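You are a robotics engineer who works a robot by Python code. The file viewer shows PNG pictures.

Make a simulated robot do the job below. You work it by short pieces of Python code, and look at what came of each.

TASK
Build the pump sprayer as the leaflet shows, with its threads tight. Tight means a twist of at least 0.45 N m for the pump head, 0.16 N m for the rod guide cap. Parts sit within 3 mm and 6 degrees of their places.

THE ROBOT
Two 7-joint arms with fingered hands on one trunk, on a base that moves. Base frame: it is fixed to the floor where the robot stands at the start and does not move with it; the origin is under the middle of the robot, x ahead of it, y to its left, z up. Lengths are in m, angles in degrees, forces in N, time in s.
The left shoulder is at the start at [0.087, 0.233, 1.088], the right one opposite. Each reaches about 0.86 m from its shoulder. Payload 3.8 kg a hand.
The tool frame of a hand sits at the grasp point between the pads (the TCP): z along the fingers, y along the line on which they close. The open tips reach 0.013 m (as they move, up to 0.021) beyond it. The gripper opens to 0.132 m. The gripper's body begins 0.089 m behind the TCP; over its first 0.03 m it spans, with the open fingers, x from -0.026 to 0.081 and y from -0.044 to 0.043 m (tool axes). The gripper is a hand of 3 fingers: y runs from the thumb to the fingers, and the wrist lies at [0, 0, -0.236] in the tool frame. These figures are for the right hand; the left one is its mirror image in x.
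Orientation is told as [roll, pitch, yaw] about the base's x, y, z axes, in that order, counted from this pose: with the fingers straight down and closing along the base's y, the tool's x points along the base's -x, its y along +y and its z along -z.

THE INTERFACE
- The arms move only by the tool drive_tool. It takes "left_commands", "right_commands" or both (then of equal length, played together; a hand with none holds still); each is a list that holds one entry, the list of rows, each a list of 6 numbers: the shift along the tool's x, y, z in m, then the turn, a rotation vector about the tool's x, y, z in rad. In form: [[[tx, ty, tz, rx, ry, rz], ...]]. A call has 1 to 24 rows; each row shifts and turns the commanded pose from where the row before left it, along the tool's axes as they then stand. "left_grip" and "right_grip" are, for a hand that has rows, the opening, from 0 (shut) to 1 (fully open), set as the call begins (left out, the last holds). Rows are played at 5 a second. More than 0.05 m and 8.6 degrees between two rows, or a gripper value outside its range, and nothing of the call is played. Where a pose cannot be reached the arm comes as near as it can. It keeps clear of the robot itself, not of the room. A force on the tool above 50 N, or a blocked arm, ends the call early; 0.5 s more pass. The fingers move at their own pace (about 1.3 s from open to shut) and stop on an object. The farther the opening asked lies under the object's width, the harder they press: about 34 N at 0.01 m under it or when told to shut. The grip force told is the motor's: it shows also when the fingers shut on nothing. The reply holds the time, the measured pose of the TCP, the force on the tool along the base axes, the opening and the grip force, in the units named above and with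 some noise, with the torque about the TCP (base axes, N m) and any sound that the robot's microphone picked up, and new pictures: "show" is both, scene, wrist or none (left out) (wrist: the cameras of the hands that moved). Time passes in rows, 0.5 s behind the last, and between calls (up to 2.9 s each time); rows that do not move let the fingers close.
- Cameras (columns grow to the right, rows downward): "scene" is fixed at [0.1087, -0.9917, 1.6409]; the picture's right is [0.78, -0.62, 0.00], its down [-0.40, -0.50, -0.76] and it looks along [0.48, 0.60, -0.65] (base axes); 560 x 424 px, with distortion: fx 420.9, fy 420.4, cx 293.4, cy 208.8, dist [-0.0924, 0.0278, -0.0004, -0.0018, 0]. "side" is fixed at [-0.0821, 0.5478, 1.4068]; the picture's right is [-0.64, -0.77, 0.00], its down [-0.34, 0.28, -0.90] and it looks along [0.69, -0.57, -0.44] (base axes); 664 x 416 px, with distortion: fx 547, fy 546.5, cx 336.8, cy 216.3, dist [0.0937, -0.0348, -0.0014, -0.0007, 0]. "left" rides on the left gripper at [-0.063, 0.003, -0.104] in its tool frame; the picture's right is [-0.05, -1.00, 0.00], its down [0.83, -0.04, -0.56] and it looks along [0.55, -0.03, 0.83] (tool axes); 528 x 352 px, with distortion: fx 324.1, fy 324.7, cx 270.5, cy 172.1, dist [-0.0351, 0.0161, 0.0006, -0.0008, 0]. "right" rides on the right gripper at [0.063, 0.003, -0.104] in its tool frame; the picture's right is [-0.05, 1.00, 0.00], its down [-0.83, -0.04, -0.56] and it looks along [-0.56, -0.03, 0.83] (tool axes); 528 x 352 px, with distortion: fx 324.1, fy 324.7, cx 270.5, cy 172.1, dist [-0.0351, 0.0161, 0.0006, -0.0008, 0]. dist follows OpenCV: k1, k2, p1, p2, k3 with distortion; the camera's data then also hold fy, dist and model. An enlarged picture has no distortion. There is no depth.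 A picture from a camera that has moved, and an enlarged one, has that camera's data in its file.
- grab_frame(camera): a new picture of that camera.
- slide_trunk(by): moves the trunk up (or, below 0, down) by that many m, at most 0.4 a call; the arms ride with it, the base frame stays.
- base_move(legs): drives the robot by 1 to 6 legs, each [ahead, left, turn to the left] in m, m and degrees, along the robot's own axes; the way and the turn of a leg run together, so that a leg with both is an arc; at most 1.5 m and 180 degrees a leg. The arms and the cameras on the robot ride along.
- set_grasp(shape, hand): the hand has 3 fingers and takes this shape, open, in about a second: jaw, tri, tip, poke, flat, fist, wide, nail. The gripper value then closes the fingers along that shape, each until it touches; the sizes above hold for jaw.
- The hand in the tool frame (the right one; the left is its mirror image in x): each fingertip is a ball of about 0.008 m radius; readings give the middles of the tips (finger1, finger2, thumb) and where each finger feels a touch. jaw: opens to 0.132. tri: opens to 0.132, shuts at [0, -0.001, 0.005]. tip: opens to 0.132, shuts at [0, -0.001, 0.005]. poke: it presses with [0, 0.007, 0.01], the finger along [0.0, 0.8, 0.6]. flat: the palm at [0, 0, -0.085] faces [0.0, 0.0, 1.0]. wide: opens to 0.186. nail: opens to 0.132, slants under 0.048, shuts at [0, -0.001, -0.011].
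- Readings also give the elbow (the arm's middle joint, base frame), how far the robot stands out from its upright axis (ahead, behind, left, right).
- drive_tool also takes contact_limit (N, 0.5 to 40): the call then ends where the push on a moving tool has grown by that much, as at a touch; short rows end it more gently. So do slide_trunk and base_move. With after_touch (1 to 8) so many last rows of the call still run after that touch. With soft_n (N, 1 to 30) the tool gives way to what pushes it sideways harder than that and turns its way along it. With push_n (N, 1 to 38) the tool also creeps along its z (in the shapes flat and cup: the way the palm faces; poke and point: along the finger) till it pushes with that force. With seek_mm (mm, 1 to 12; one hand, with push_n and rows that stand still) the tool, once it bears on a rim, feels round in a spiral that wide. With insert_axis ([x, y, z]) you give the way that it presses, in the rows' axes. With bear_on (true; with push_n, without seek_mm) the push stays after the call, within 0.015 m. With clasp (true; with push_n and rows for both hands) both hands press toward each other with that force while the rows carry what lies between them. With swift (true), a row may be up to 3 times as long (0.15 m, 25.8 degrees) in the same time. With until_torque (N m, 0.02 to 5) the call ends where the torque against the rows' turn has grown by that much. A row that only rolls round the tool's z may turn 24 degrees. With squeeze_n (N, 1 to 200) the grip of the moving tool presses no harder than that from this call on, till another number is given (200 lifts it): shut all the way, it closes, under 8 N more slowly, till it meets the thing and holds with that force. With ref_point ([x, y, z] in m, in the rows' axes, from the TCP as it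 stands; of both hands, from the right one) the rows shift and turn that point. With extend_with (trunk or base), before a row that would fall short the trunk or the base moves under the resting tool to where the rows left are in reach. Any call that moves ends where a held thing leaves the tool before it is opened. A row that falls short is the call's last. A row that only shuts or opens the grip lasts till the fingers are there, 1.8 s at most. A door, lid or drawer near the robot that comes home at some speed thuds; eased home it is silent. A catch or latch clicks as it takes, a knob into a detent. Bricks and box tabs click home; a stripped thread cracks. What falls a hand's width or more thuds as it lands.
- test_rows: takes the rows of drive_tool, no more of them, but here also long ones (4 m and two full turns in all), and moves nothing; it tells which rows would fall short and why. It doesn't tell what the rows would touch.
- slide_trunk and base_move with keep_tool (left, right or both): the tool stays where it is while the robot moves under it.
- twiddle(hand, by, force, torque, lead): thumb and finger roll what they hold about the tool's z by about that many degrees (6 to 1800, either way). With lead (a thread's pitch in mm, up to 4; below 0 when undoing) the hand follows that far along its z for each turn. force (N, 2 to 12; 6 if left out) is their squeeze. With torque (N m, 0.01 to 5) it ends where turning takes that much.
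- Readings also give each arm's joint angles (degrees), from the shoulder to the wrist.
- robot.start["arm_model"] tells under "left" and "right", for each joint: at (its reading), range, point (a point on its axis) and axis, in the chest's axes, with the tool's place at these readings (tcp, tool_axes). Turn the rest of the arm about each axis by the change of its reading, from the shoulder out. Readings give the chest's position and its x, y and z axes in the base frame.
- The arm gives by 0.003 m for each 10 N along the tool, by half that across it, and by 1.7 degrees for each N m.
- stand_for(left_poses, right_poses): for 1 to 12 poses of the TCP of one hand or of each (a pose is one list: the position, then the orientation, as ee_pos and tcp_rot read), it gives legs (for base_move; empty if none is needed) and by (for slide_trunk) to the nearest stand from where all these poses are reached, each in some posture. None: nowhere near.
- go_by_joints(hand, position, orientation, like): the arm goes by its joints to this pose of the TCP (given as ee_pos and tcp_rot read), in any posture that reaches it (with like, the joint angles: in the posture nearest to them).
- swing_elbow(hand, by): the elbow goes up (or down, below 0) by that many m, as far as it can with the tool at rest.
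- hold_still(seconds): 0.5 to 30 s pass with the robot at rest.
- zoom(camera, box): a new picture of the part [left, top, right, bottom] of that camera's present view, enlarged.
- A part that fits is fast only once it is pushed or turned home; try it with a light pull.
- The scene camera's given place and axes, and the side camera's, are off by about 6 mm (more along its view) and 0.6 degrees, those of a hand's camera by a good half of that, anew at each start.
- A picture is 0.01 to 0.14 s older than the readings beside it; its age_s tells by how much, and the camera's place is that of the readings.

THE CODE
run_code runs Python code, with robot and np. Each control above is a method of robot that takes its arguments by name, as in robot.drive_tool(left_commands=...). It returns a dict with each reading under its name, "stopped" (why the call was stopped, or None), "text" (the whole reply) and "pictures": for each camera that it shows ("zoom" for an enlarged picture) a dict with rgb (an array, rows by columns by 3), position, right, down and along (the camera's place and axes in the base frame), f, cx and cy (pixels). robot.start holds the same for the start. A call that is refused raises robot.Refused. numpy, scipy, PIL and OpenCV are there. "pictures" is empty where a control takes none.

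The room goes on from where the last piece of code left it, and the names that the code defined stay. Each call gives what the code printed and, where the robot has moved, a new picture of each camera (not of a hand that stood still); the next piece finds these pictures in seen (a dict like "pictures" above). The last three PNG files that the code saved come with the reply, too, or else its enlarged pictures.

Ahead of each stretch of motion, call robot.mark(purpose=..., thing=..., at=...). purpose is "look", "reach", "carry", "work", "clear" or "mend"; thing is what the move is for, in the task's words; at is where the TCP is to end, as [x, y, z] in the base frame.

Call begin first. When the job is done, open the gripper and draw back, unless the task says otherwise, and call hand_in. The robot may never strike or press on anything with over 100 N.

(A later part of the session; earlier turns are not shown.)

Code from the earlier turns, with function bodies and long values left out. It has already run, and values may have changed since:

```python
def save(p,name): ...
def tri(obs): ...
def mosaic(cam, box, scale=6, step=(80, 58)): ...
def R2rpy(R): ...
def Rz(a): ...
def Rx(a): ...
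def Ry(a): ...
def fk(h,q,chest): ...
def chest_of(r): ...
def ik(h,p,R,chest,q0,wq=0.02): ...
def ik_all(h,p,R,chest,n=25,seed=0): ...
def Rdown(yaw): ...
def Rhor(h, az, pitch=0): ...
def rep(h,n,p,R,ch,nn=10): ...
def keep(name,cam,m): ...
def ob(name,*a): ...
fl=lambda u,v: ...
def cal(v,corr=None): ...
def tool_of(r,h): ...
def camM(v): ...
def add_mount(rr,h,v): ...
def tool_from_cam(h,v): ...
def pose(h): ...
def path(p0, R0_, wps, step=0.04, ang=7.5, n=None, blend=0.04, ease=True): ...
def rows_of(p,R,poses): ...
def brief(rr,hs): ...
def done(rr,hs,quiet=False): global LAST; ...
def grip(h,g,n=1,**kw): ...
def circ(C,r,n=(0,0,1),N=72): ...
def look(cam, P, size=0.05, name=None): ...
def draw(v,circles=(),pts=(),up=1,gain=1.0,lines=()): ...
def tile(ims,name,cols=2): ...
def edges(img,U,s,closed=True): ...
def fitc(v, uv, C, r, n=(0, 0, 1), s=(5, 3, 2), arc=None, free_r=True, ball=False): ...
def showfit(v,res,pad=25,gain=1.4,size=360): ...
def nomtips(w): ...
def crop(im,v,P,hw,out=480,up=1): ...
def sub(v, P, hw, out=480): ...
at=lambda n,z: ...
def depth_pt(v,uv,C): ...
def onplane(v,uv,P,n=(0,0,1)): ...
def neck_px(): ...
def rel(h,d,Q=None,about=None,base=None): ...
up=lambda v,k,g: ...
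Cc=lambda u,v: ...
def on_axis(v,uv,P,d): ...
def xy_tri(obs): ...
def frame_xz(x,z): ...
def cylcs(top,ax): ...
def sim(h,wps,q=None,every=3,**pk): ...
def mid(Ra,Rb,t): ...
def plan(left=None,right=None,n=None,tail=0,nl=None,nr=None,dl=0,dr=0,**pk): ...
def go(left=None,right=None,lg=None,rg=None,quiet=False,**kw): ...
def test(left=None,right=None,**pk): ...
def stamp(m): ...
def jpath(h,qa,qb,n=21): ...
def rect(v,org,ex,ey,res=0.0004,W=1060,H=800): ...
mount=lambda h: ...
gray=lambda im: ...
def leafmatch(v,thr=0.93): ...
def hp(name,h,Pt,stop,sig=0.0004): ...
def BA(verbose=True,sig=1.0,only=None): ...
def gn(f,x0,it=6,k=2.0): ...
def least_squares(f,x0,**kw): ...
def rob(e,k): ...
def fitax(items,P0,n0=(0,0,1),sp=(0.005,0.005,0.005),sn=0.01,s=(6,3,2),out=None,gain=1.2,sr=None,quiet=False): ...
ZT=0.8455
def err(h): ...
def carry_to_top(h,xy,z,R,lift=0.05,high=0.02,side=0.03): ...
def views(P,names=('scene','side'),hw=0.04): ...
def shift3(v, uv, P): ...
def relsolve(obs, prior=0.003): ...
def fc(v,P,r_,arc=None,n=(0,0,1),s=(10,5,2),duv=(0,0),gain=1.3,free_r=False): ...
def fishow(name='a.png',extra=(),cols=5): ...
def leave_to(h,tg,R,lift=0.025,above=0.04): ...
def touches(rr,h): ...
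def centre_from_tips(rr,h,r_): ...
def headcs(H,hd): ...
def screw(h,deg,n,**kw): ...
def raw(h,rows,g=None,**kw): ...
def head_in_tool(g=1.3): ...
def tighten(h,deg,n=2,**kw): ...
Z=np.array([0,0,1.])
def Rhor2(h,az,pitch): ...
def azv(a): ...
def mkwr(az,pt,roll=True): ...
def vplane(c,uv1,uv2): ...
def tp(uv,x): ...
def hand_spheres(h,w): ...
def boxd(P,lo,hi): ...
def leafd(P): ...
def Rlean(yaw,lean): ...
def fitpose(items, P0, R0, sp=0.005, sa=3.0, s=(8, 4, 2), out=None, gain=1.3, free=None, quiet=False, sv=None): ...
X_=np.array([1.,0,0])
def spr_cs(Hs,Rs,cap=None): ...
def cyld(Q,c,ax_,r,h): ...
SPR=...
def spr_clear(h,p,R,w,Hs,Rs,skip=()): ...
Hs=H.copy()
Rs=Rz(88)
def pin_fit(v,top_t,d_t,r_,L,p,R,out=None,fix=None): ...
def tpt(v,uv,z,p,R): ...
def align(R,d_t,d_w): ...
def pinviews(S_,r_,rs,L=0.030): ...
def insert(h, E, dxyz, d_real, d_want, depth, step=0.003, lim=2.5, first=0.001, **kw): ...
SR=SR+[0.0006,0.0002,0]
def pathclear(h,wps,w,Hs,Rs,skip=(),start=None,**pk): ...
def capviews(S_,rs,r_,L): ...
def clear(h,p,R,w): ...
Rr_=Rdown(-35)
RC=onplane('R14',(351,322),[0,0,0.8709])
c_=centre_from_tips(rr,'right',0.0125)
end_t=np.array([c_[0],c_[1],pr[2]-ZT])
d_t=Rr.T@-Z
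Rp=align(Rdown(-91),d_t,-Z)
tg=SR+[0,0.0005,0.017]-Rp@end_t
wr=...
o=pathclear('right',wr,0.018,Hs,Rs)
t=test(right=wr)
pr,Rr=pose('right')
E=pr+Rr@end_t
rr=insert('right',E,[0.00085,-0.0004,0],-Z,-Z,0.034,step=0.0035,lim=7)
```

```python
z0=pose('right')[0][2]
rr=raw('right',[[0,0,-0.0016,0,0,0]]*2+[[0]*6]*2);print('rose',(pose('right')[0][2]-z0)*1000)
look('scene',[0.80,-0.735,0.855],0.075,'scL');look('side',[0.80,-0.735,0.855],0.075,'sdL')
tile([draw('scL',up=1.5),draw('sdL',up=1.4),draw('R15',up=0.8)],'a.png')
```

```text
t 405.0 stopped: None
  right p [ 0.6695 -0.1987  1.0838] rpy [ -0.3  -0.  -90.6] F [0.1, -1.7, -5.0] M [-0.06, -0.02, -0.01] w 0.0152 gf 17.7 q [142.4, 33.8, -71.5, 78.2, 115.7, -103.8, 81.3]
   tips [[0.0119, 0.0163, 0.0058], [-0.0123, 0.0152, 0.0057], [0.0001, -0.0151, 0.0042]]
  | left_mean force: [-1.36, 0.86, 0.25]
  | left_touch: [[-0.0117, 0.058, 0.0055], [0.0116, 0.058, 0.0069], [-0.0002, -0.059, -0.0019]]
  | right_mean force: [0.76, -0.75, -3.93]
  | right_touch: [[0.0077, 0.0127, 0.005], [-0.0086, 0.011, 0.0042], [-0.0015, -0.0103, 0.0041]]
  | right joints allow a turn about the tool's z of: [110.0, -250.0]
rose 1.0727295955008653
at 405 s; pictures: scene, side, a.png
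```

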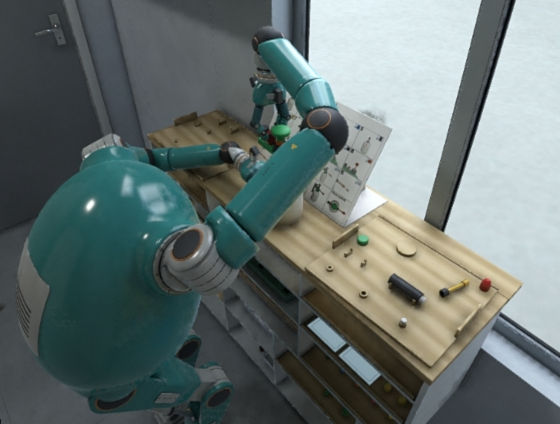

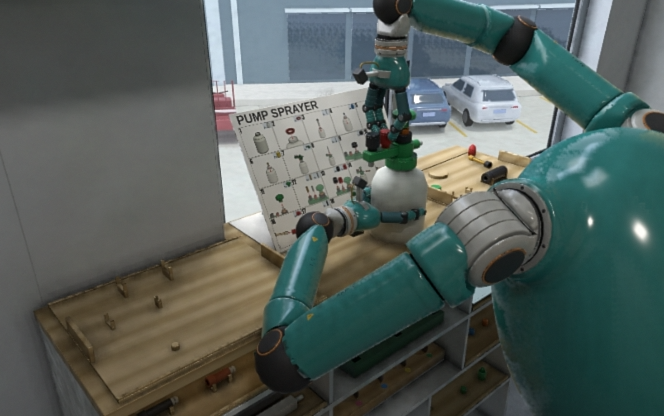

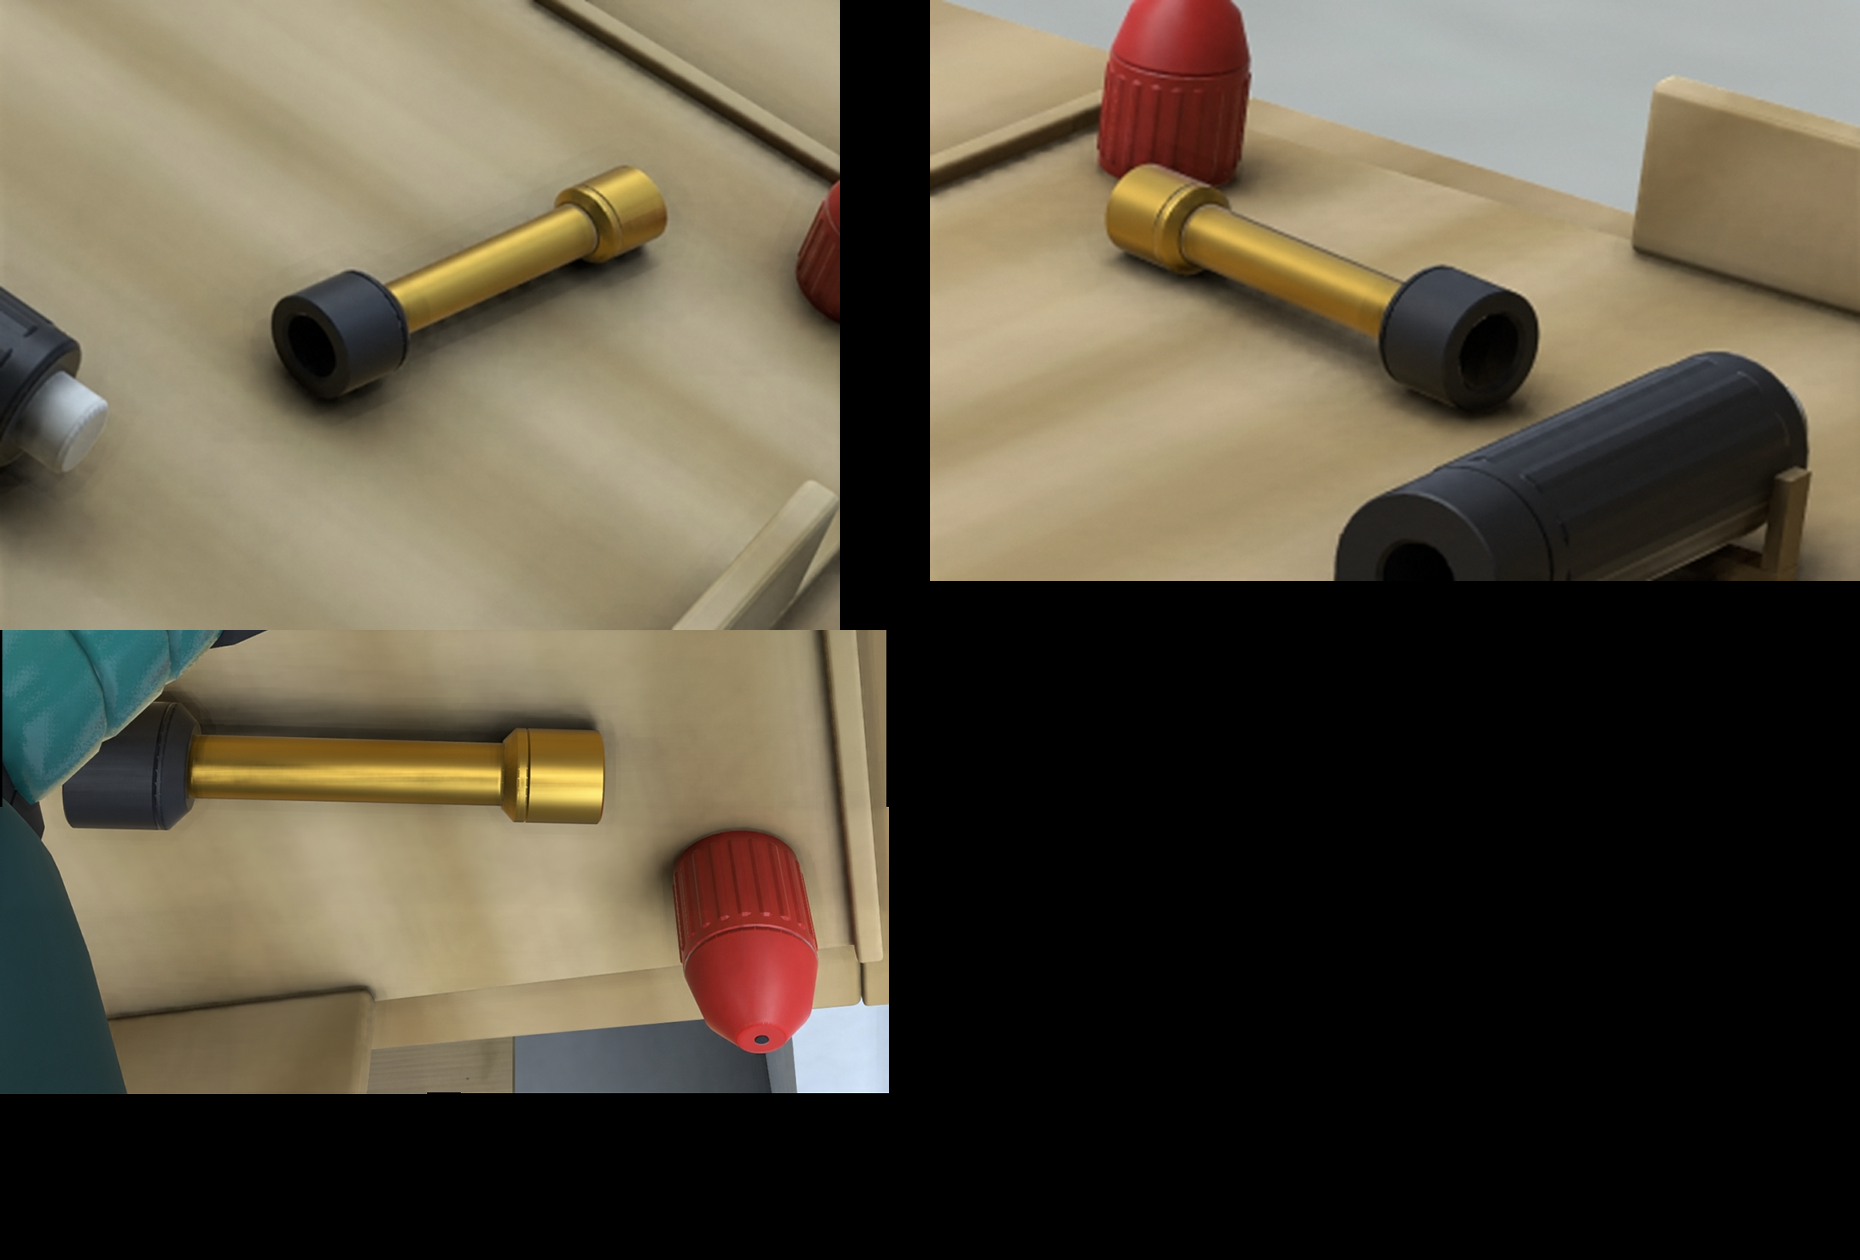

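```python
LA,e=tri([(cal('scL'),(308/1.5,342/1.5)),(cal('sdL'),(560/1.4,350/1.4))]);print(LA,e)
LB,e=tri([(cal('scL'),(641/1.5,194/1.5)),(cal('sdL'),(203/1.4,205/1.4)),(cal('R15'),(603/0.8,147/0.8))]);print(LB,e,np.linalg.norm(LB-LA))
ul=(LB-LA)/np.linalg.norm(LB-LA);print(ul,np.degrees(np.arctan2(ul[1],ul[0])))
Ll=np.linalg.norm(LB-LA)
def lance_cs(A,u_): return [(A,0.0105,u_),(A,0.0065,u_),(A+0.016*u_,0.0105,u_),(A+0.021*u_,0.0055,u_),(A+(Ll-0.018)*u_,0.0055,u_),(A+(Ll-0.0135)*u_,0.0085,u_),(A+Ll*u_,0.0085,u_)]
cs=lance_cs(LA,ul)
tile([draw('scL',cs,up=1.5),draw('sdL',cs,up=1.4),draw('R15',cs,up=0.8)],'a.png')
```

```text
[ 0.7777 -0.7259  0.8564] [0.0005 0.0005]
[ 0.8611 -0.7432  0.8533] [0.0006 0.0008 0.0003] 0.08516093542613999
[ 0.9785 -0.2033 -0.0362] -11.735349914547795
at 405 s; pictures: a.png
```

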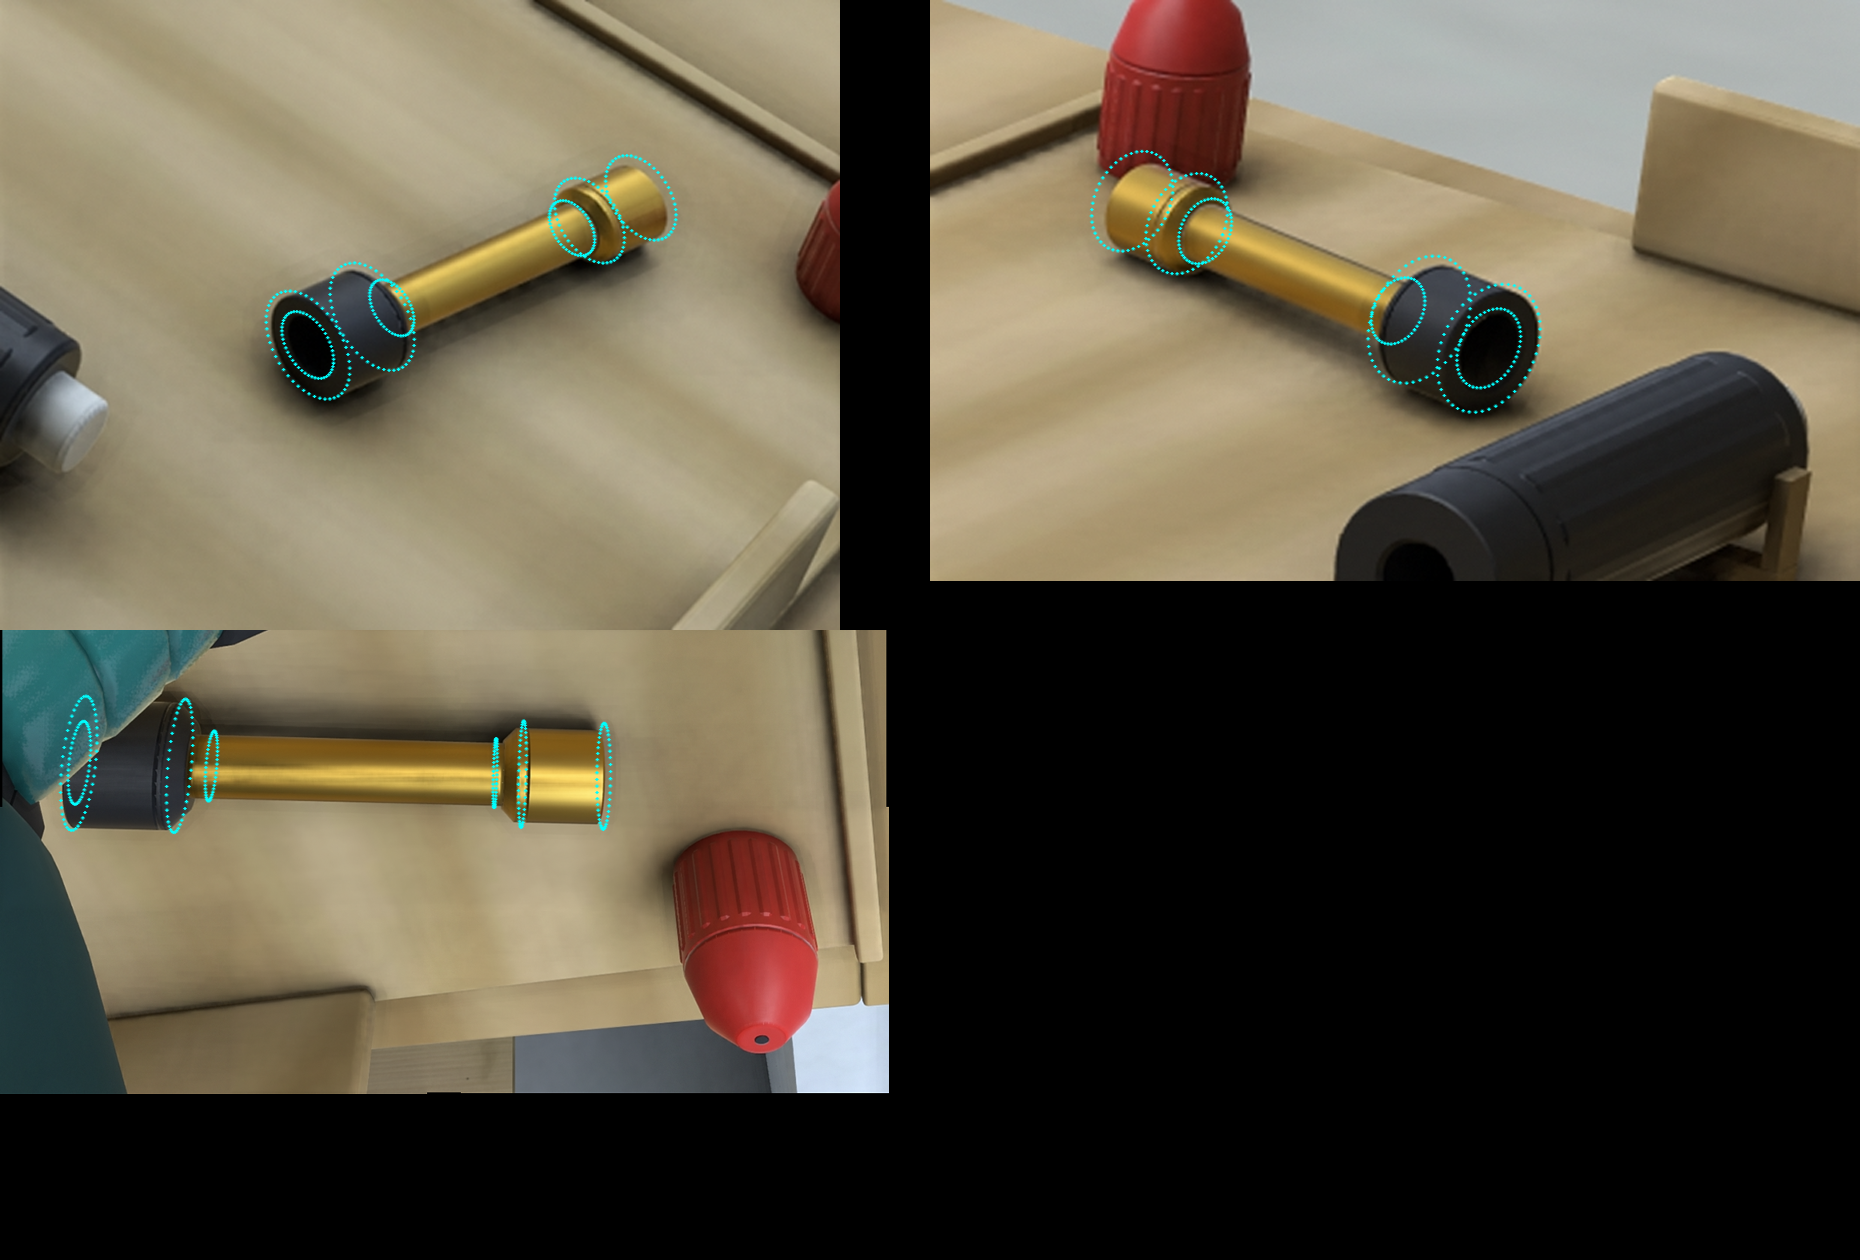

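```python
SPR['red']=([0.0466,0,0.005],Z,0.0125,0.013)
LA=np.array([0.7779,-0.7261,0.8558]);LB=np.array([0.8604,-0.7434,0.8531]);ul=(LB-LA)/np.linalg.norm(LB-LA);Ll=0.0845
def lance_cs(A,u_): return [(A,0.0102,u_),(A,0.0062,u_),(A+0.014*u_,0.0102,u_),(A+0.018*u_,0.005,u_),(A+0.068*u_,0.005,u_),(A+0.0715*u_,0.0075,u_),(A+Ll*u_,0.0075,u_)]
Rn=Rdown(-11.8);tg=LA+0.040*ul-0.0015*Rn[:,1];tg[2]=0.861
robot.mark(purpose='reach',thing='lance',at=list(tg))
rr=grip('right',0.031/0.132)
pr,Rr=pose('right')
wr=[(pr+[0,0.002,0.03],Rr),(pr+[-0.02,0.012,0.05],Rr),(np.array([0.585,-0.185,1.135]),Rx(3)@Rr),(np.array([0.578,-0.32,1.12]),Rx(12)@Rr),(np.array([0.69,-0.58,1.02]),Rx(5)@Rdown(-50)),(tg+[-0.025,0.03,0.08],Rn),(tg+[0,0,0.025],Rn)]
o=pathclear('right',wr,0.031,Hs,Rs);t=test(right=wr)
if 'every row' in t['text'] and min(o.values())>=2:
    rr=go(right=wr)
    keep('R14','right',mosaic('right',[190,0,390,290],3));pr,Rr=pose('right')
    save(draw('R14',lance_cs(LA,ul)),'a.png')
```

```text
t 407.2 stopped: None
  right p [ 0.6695 -0.1985  1.0837] rpy [ -0.4   0.  -90.6] F [-0.8, 0.2, -0.1] M [0.02, 0.0, -0.03] w 0.0294 gf 0.0 q [142.3, 33.8, -71.5, 78.2, 115.7, -103.8, 81.2]
   tips [[0.0128, 0.0239, 0.0059], [-0.0121, 0.0241, 0.0065], [-0.0001, -0.0248, 0.0055]]
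  | left_mean force: [0.2, 0.47, 0.25]
  | left_touch: [[-0.0109, 0.0579, 0.0061], [0.0127, 0.0585, 0.0062], [0.0001, -0.0581, -0.0017]]
  | right_mean force: [0.2, 0.04, -0.48]
  | right joints allow a turn about the tool's z of: [110.0, -250.0]
right {'gcap': 18, 'stem': 21, 'knob': 10, 'red': 2, 'black': 6}
22 rows; every row is in reach
right fingertips at the last pose, as now bent (base frame): [[0.808, -0.713, 0.884], [0.832, -0.718, 0.884], [0.81, -0.763, 0.885]]
t 412.0 stopped: None
  right p [ 0.815  -0.7387  0.8893] rpy [  0.   -0.  -11.9] F [-0.1, 0.0, 0.4] M [-0.01, 0.0, -0.04] w 0.0295 gf 0.1 q [97.5, 79.2, -60.3, 62.5, 91.5, -95.7, -71.2]
   tips [[0.0128, 0.0239, 0.0059], [-0.0121, 0.0241, 0.0065], [-0.0001, -0.0248, 0.0055]]
  | left_touch: [[-0.0117, 0.0577, 0.0052], [0.0117, 0.058, 0.0063], [0.0011, -0.0586, -0.0018]]
  | right joints allow a turn about the tool's z of: [240.0, -100.0]
at 412 s; pictures: scene, right, side, a.png
```

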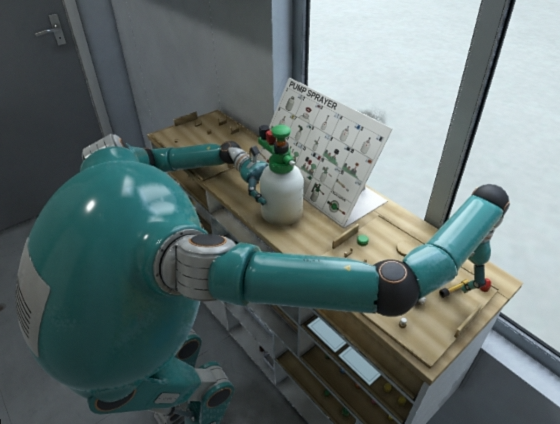

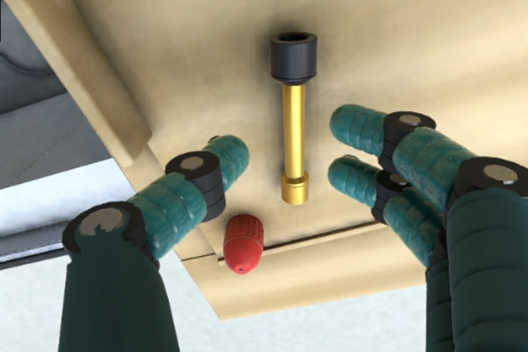

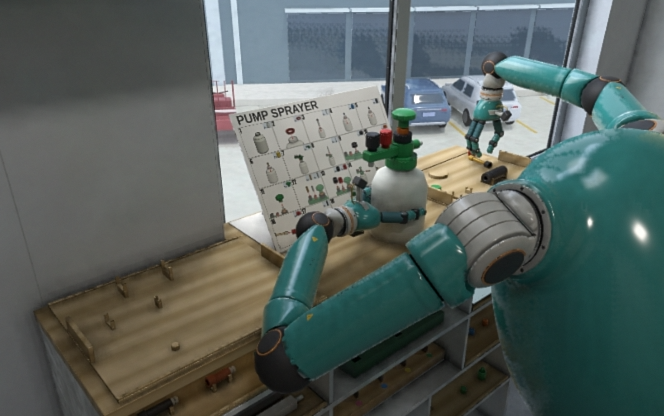

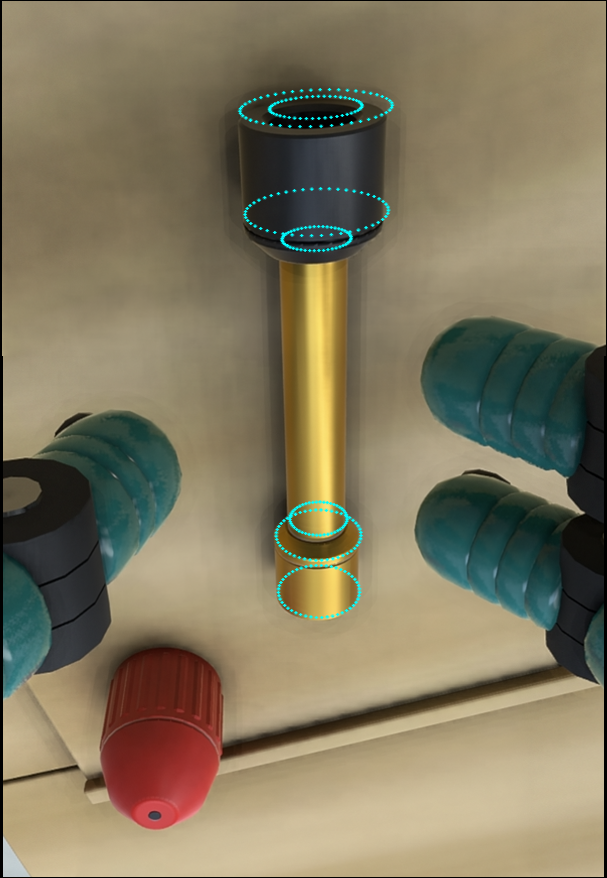

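```python
tg=LA+0.0405*ul-0.002*Rn[:,1];tg[2]=0.858
rr=go(right=[(tg+[0,0,0.008],Rn)],n=3,rg=0.022/0.132)
rr=go(right=[(tg,Rn)],n=3,ease=False,contact_limit=1.8)
rr=grip('right',0,squeeze_n=12)
keep('R14','right',mosaic('right',[210,20,370,260],3));pr,Rr=pose('right');look('side',LA+0.04*ul,0.06,'sdL')
tile([draw('R14',lance_cs(LA,ul)),draw('sdL',lance_cs(LA,ul),up=1.4)],'a.png')
```

```text
t 413.1 stopped: None
  right p [ 0.8167 -0.7363  0.8658] rpy [ -0.   -0.  -11.9] F [0.3, -0.1, 0.9] M [-0.04, 0.0, -0.04] w 0.0206 gf 0.0 q [95.1, 78.4, -60.3, 62.7, 91.2, -93.2, -70.8]
   tips [[0.0124, 0.0188, 0.0052], [-0.0122, 0.0194, 0.0051], [0.0001, -0.0191, 0.0042]]
  | left_touch: [[-0.0119, 0.0581, 0.0064], [0.0118, 0.0575, 0.0059], [-0.0001, -0.0587, -0.0024]]
  | right joints allow a turn about the tool's z of: [240.0, -100.0]
t 414.4 stopped: stopped in row 3 (right hand): the force on the tool changed by as much as was asked; the commanded pose now lies on the row's line, as far along as the tool got
  right p [ 0.818  -0.7358  0.8621] rpy [ -0.2  -0.1 -11.8] F [0.1, 0.5, 0.0] M [0.01, -0.03, 0.0] w 0.022 gf 0.1 q [94.4, 78.2, -60.2, 62.9, 91.1, -92.5, -70.6]
   tips [[0.0124, 0.0188, 0.0052], [-0.0122, 0.0194, 0.0051], [0.0, -0.02, 0.0039]]
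  | left_touch: [[-0.0122, 0.0578, 0.0057], [0.0123, 0.0582, 0.0055], [-0.0003, -0.0594, -0.0016]]
  | right joints allow a turn about the tool's z of: [240.0, -100.0]
  | stopped in row 3 (right hand): the force on the tool changed by as much as was asked; the commanded pose now lies on the row's line, as far along as the tool got
t 415.1 stopped: None
  right p [ 0.818  -0.7358  0.8624] rpy [ -0.2  -0.2 -11.8] F [-0.9, 0.9, 0.9] M [0.01, 0.0, 0.03] w 0.0064 gf 1.0 q [94.4, 78.2, -60.2, 62.9, 91.0, -92.5, -70.6]
   tips [[0.012, 0.0122, 0.0049], [-0.0115, 0.0125, 0.0054], [0.0, -0.0129, 0.0036]]
  | left_mean force: [-0.03, 0.12, 0.02]
  | left_touch: [[-0.012, 0.0587, 0.0063], [0.0111, 0.0581, 0.0053], [0.0001, -0.0595, -0.0013]]
  | right_mean force: [0.18, -0.21, 0.47]
  | right_touch: [[0.0113, 0.0044, 0.0064], [-0.0108, 0.005, 0.0071], [0.0008, -0.0099, 0.0102]]
  | right joints allow a turn about the tool's z of: [240.0, -100.0]
at 415 s; pictures: scene, right, side, a.png
```

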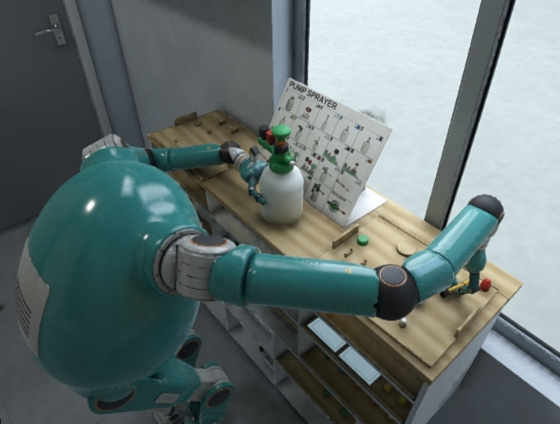

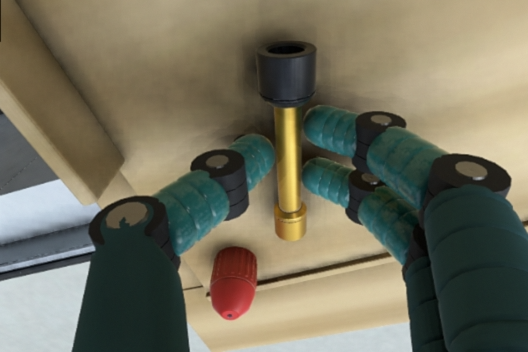

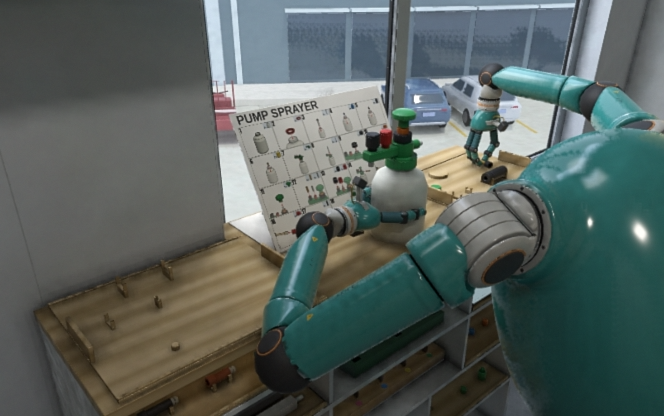

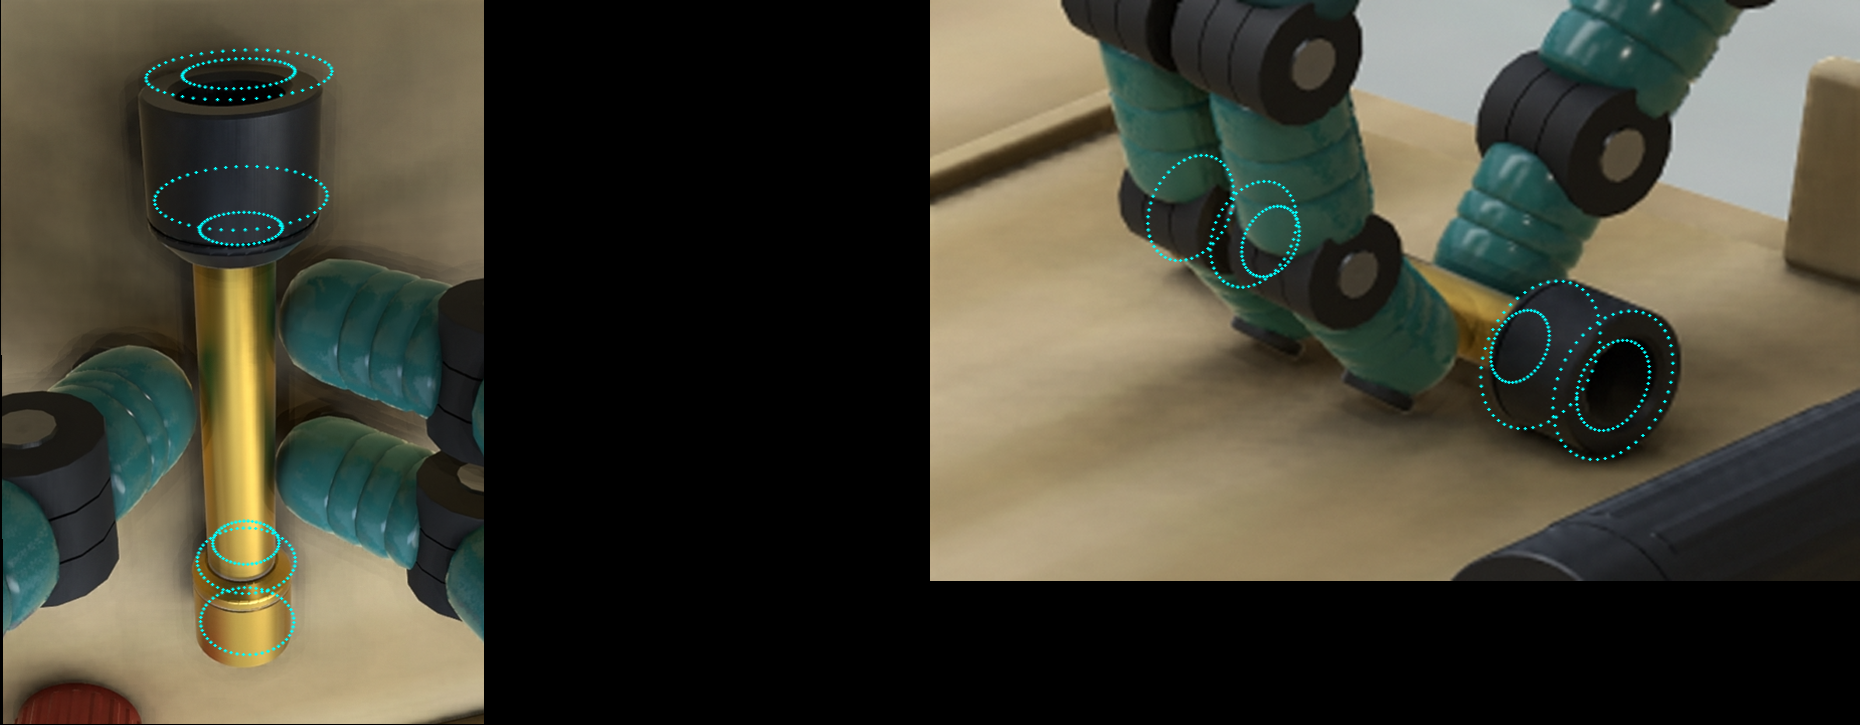

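```python
robot.mark(purpose='carry',thing='lance',at=[0.668,-0.335,1.052])
rr=raw('right',[[0]*6]*2+[[0,0,-0.004,0,0,0],[0,0,-0.008,0,0,0],[0,0,-0.008,0,0,0]])
keep('R14','right',mosaic('right',[210,20,370,260],3));pr,Rr=pose('right');look('side',pr,0.06,'sdL');look('scene',pr,0.06,'scL')
A_t=np.array([0.0395,0.0,0.0066]);u_t=np.array([-1,0,0.033]);u_t/=np.linalg.norm(u_t)
cs=lance_cs(pr+Rr@A_t,Rr@u_t)
tile([draw('R14',cs),draw('sdL',cs,up=1.2),draw('scL',cs,up=1.2)],'a.png')
```

```text
t 416.5 stopped: None
  right p [ 0.8177 -0.7367  0.88  ] rpy [ -0.   -0.2 -12. ] F [-0.9, -0.1, 0.2] M [0.0, -0.02, 0.0] w 0.0068 gf 11.9 q [96.3, 78.4, -59.6, 62.2, 90.8, -94.9, -71.1]
   tips [[0.0121, 0.0118, 0.0052], [-0.0122, 0.0115, 0.0055], [-0.0002, -0.0104, 0.0038]]
  | left_touch: [[-0.0118, 0.0583, 0.0064], [0.0118, 0.0584, 0.0063], [-0.0001, -0.0585, -0.0017]]
  | right_touch: [[0.0123, 0.0045, 0.0053], [-0.0113, 0.005, 0.0061], [0.0003, -0.0038, 0.0055]]
  | right joints allow a turn about the tool's z of: [240.0, -100.0]
at 416 s; pictures: scene, right, side, a.png
```

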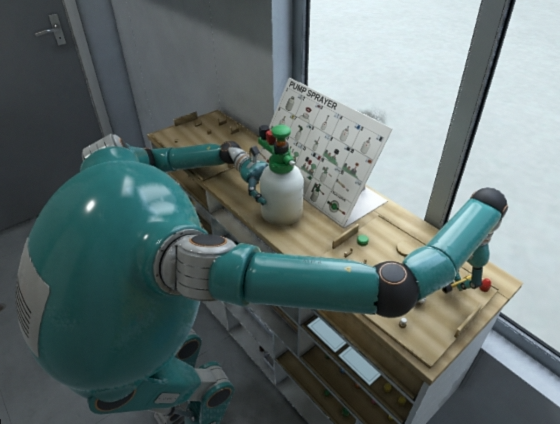

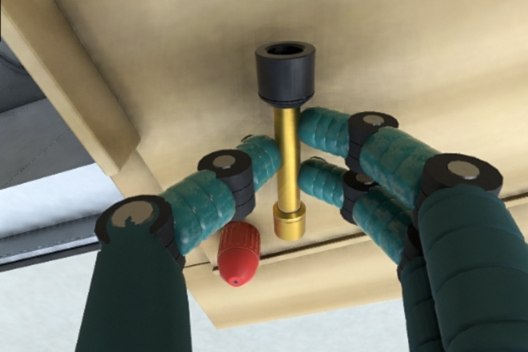

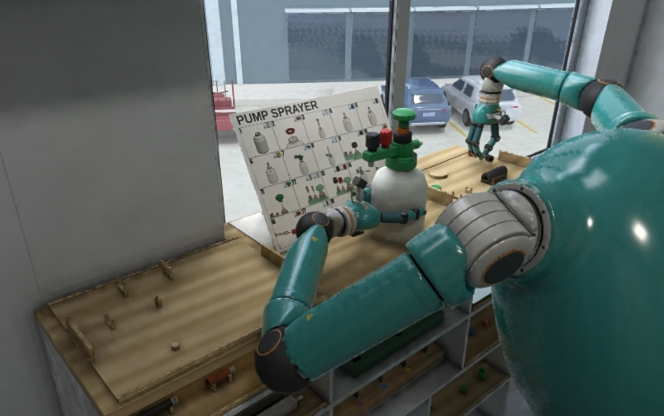

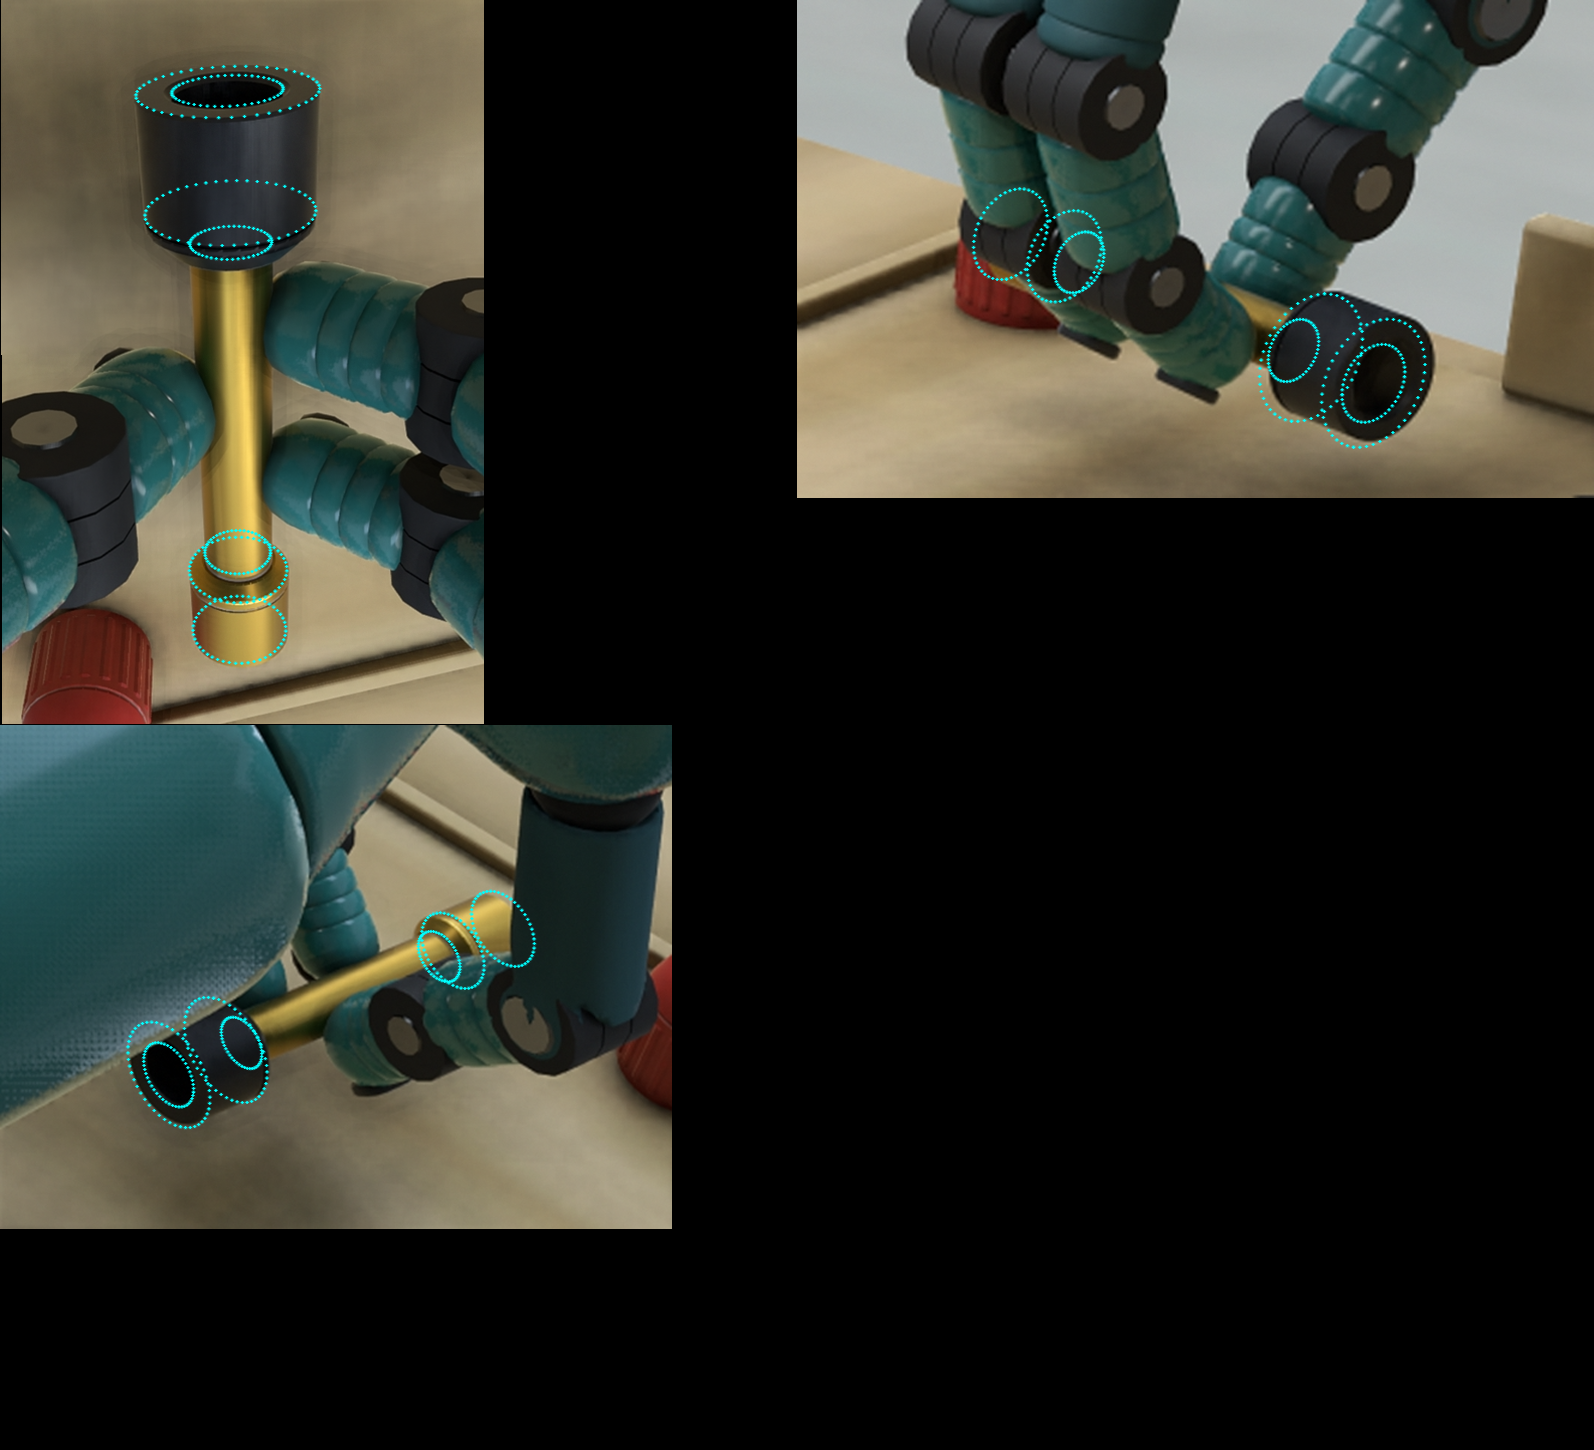

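```python
SPG=Hs+Rs@np.array([-0.055,0,-0.0235])
look('side',SPG+[0,0.005,0],0.04,'sdS');look('scene',SPG+[0,0.005,0],0.04,'scS');look('side',Hs+[0,0.02,-0.005],0.095,'sd21');look('scene',Hs+[0,0.02,-0.005],0.095,'sc16')
out=[]
Hs2,Rs2,fr=fitpose([('sd21',[0,0,-0.0125],0.0235,Z,(200,350)),('sd21',[0,0,-0.041],0.0325,Z,(250,360)),('sd21',[0.0807,0,0.0135],0.0112,Z,(20,160),'bc'),('sd21',[0.0466,0,0.0155],0.0098,Z,(20,160),'rc'),
 ('sc16',[0,0,-0.0125],0.0235,Z,(190,350)),('sc16',[0,0,-0.041],0.0325,Z,(170,290)),('sc16',[0.0807,0,0.0135],0.0112,Z,(20,160),'bc'),
 ('scS',[-0.055,0,-0.0235],0.0048,X_,None),('scS',[-0.044,0,-0.0235],0.009,X_,(0,100)),('sdS',[-0.054,0,-0.0235],0.0057,X_,(-60,60))],Hs,Rs,sa=[0.3,0.3,3],s=(6,3,2),out=out)
cs=spr_cs(Hs2,Rs2)
tile([draw('sdS',cs,up=1.2),draw('scS',cs,up=1.2),draw('sd21',cs,up=1.2),draw('sc16',cs,up=1.2)],'a.png')
```

```text
pose [ 0.6704 -0.2464  1.067 ] z [ 0.0036 -0.0063  1.    ] az 86.5 err [0.9, 0.9, 1.1, 0.7, 0.8, 1.3, 1.1, 1.2, 1.0, 1.6] {'bc': np.float64(-1.6), 'rc': np.float64(-2.5)}
at 416 s; pictures: a.png
```

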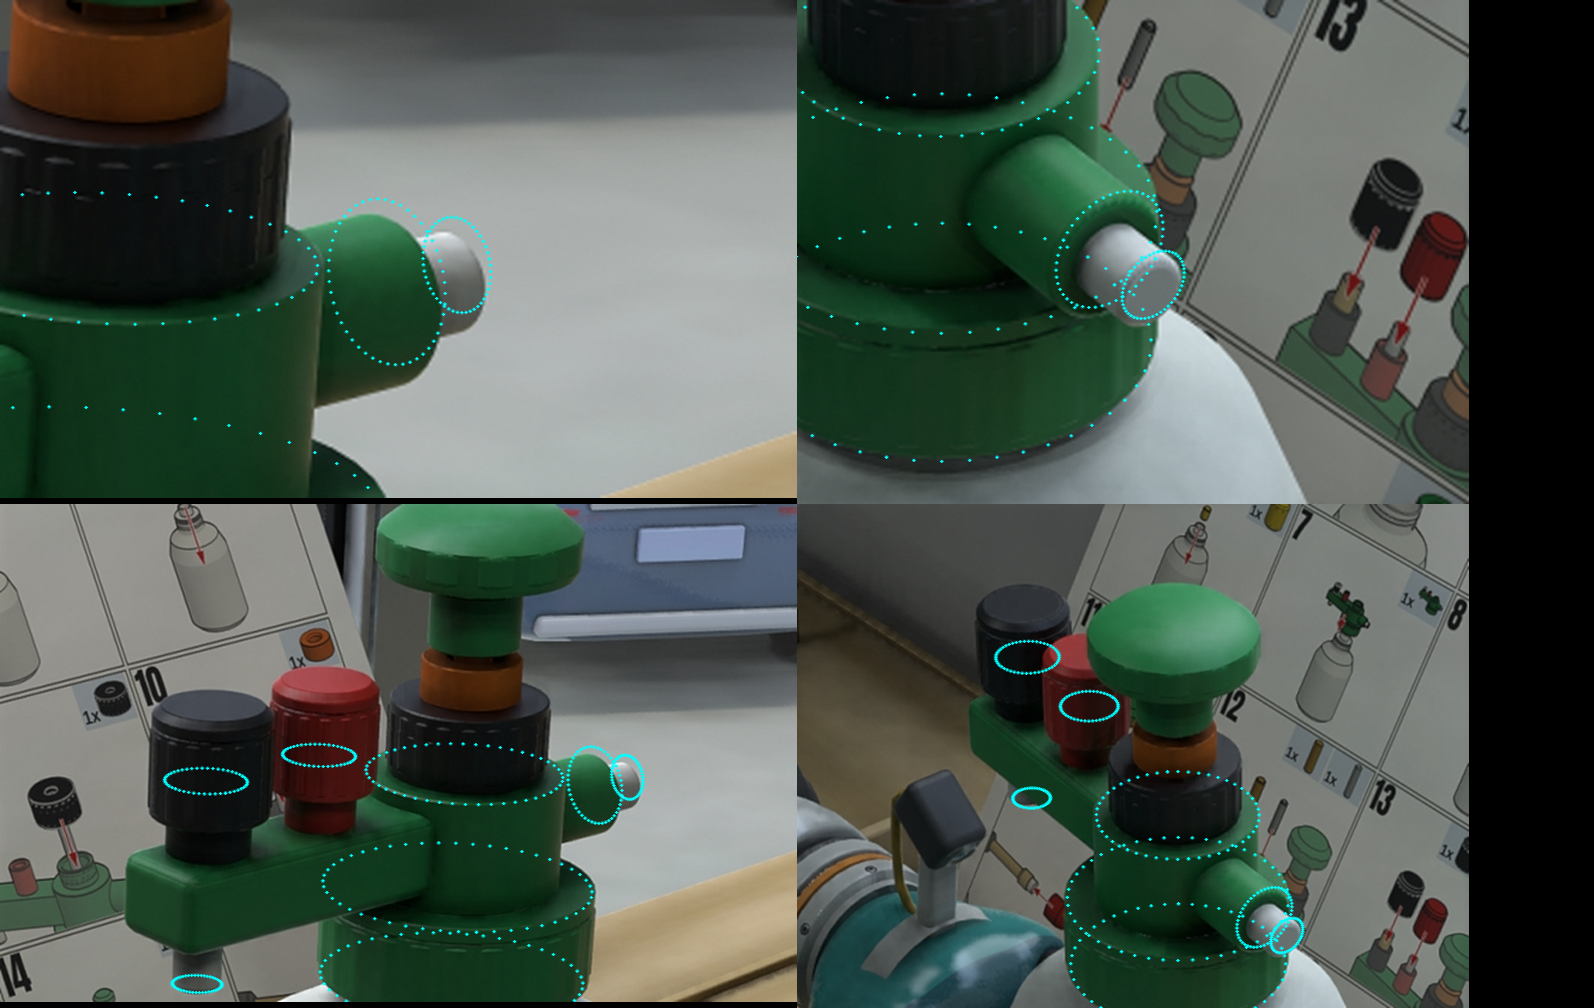

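```python
Hs=Hs2.copy();Rs=Rz(87);hd=azv(87);SPG=Hs+Rs@np.array([-0.055,0,-0.0248]);print(SPG)
pr,Rr=pose('right')
Rp=align(Rdown(-93),-u_t,hd);tg=SPG-0.005*hd-Rp@A_t;print(tg,R2rpy(Rp))
wr=[(pr+[0,0.0,0.04],Rr),(np.array([0.73,-0.60,1.01]),mid(Rr,Rp,0.5)),(tg-0.085*hd+[0.003,0,0.008],Rp),(tg-0.02*hd,Rp),(tg,Rp)]
o=pathclear('right',wr,0.008,Hs,Rs);t=test(right=wr)
def lanceviews():
    pr,Rr=pose('right');E=pr+Rr@A_t;d=Rr@u_t;print('mouth',E,'off',(Rs.T@(E-SPG)*1000).round(1),'dir',Rs.T@d)
    look('side',SPG-0.025*hd,0.06,'sdA');look('scene',SPG-0.025*hd,0.06,'scA');keep('RA','right',mosaic('right',[215,0,355,130],5))
    cs=lance_cs(E,d)+[(SPG+0.001*hd,0.0057,hd),(SPG+0.011*hd,0.0095,hd)]
    tile([draw('sdA',cs,up=1.3,gain=1.3),draw('scA',cs,up=1.3,gain=1.4),draw('RA',cs,gain=1.3)],'a.png')
if 'every row' in t['text'] and min(o.values())>=3:
    rr=go(right=wr);lanceviews()
```

```text
[ 0.6675 -0.3013  1.0422]
[ 0.6652 -0.3455  1.0501] [  0.      -1.8901 -93.    ]
right {'knob': 18}
15 rows; every row is in reach
right fingertips at the last pose, as now bent (base frame): [[0.675, -0.335, 1.045], [0.674, -0.359, 1.046], [0.653, -0.346, 1.047]]
t 419.9 stopped: None
  right p [ 0.6628 -0.3449  1.0494] rpy [  0.2  -2.  -92.6] F [-0.4, 0.7, -0.3] M [0.02, 0.0, 0.01] w 0.0067 gf 11.7 q [134.2, 57.7, -70.2, 102.6, 115.5, -103.5, 81.4]
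   tips [[0.0126, 0.0104, 0.0055], [-0.0119, 0.0101, 0.005], [-0.0002, -0.0104, 0.0038]]
  | left_touch: [[-0.0115, 0.058, 0.0064], [0.0118, 0.0571, 0.0064], [0.0002, -0.0593, -0.0023]]
  | right_touch: [[0.0116, 0.005, 0.0047], [-0.0111, 0.0054, 0.0062], [0.0002, -0.0056, 0.005]]
  | right joints allow a turn about the tool's z of: [110.0, -250.0]
mouth [ 0.6646 -0.3057  1.0415] off [-4.6  2.7 -0.8] dir [-1.     -0.0075  0.0012]
at 420 s; pictures: scene, right, side, a.png
```

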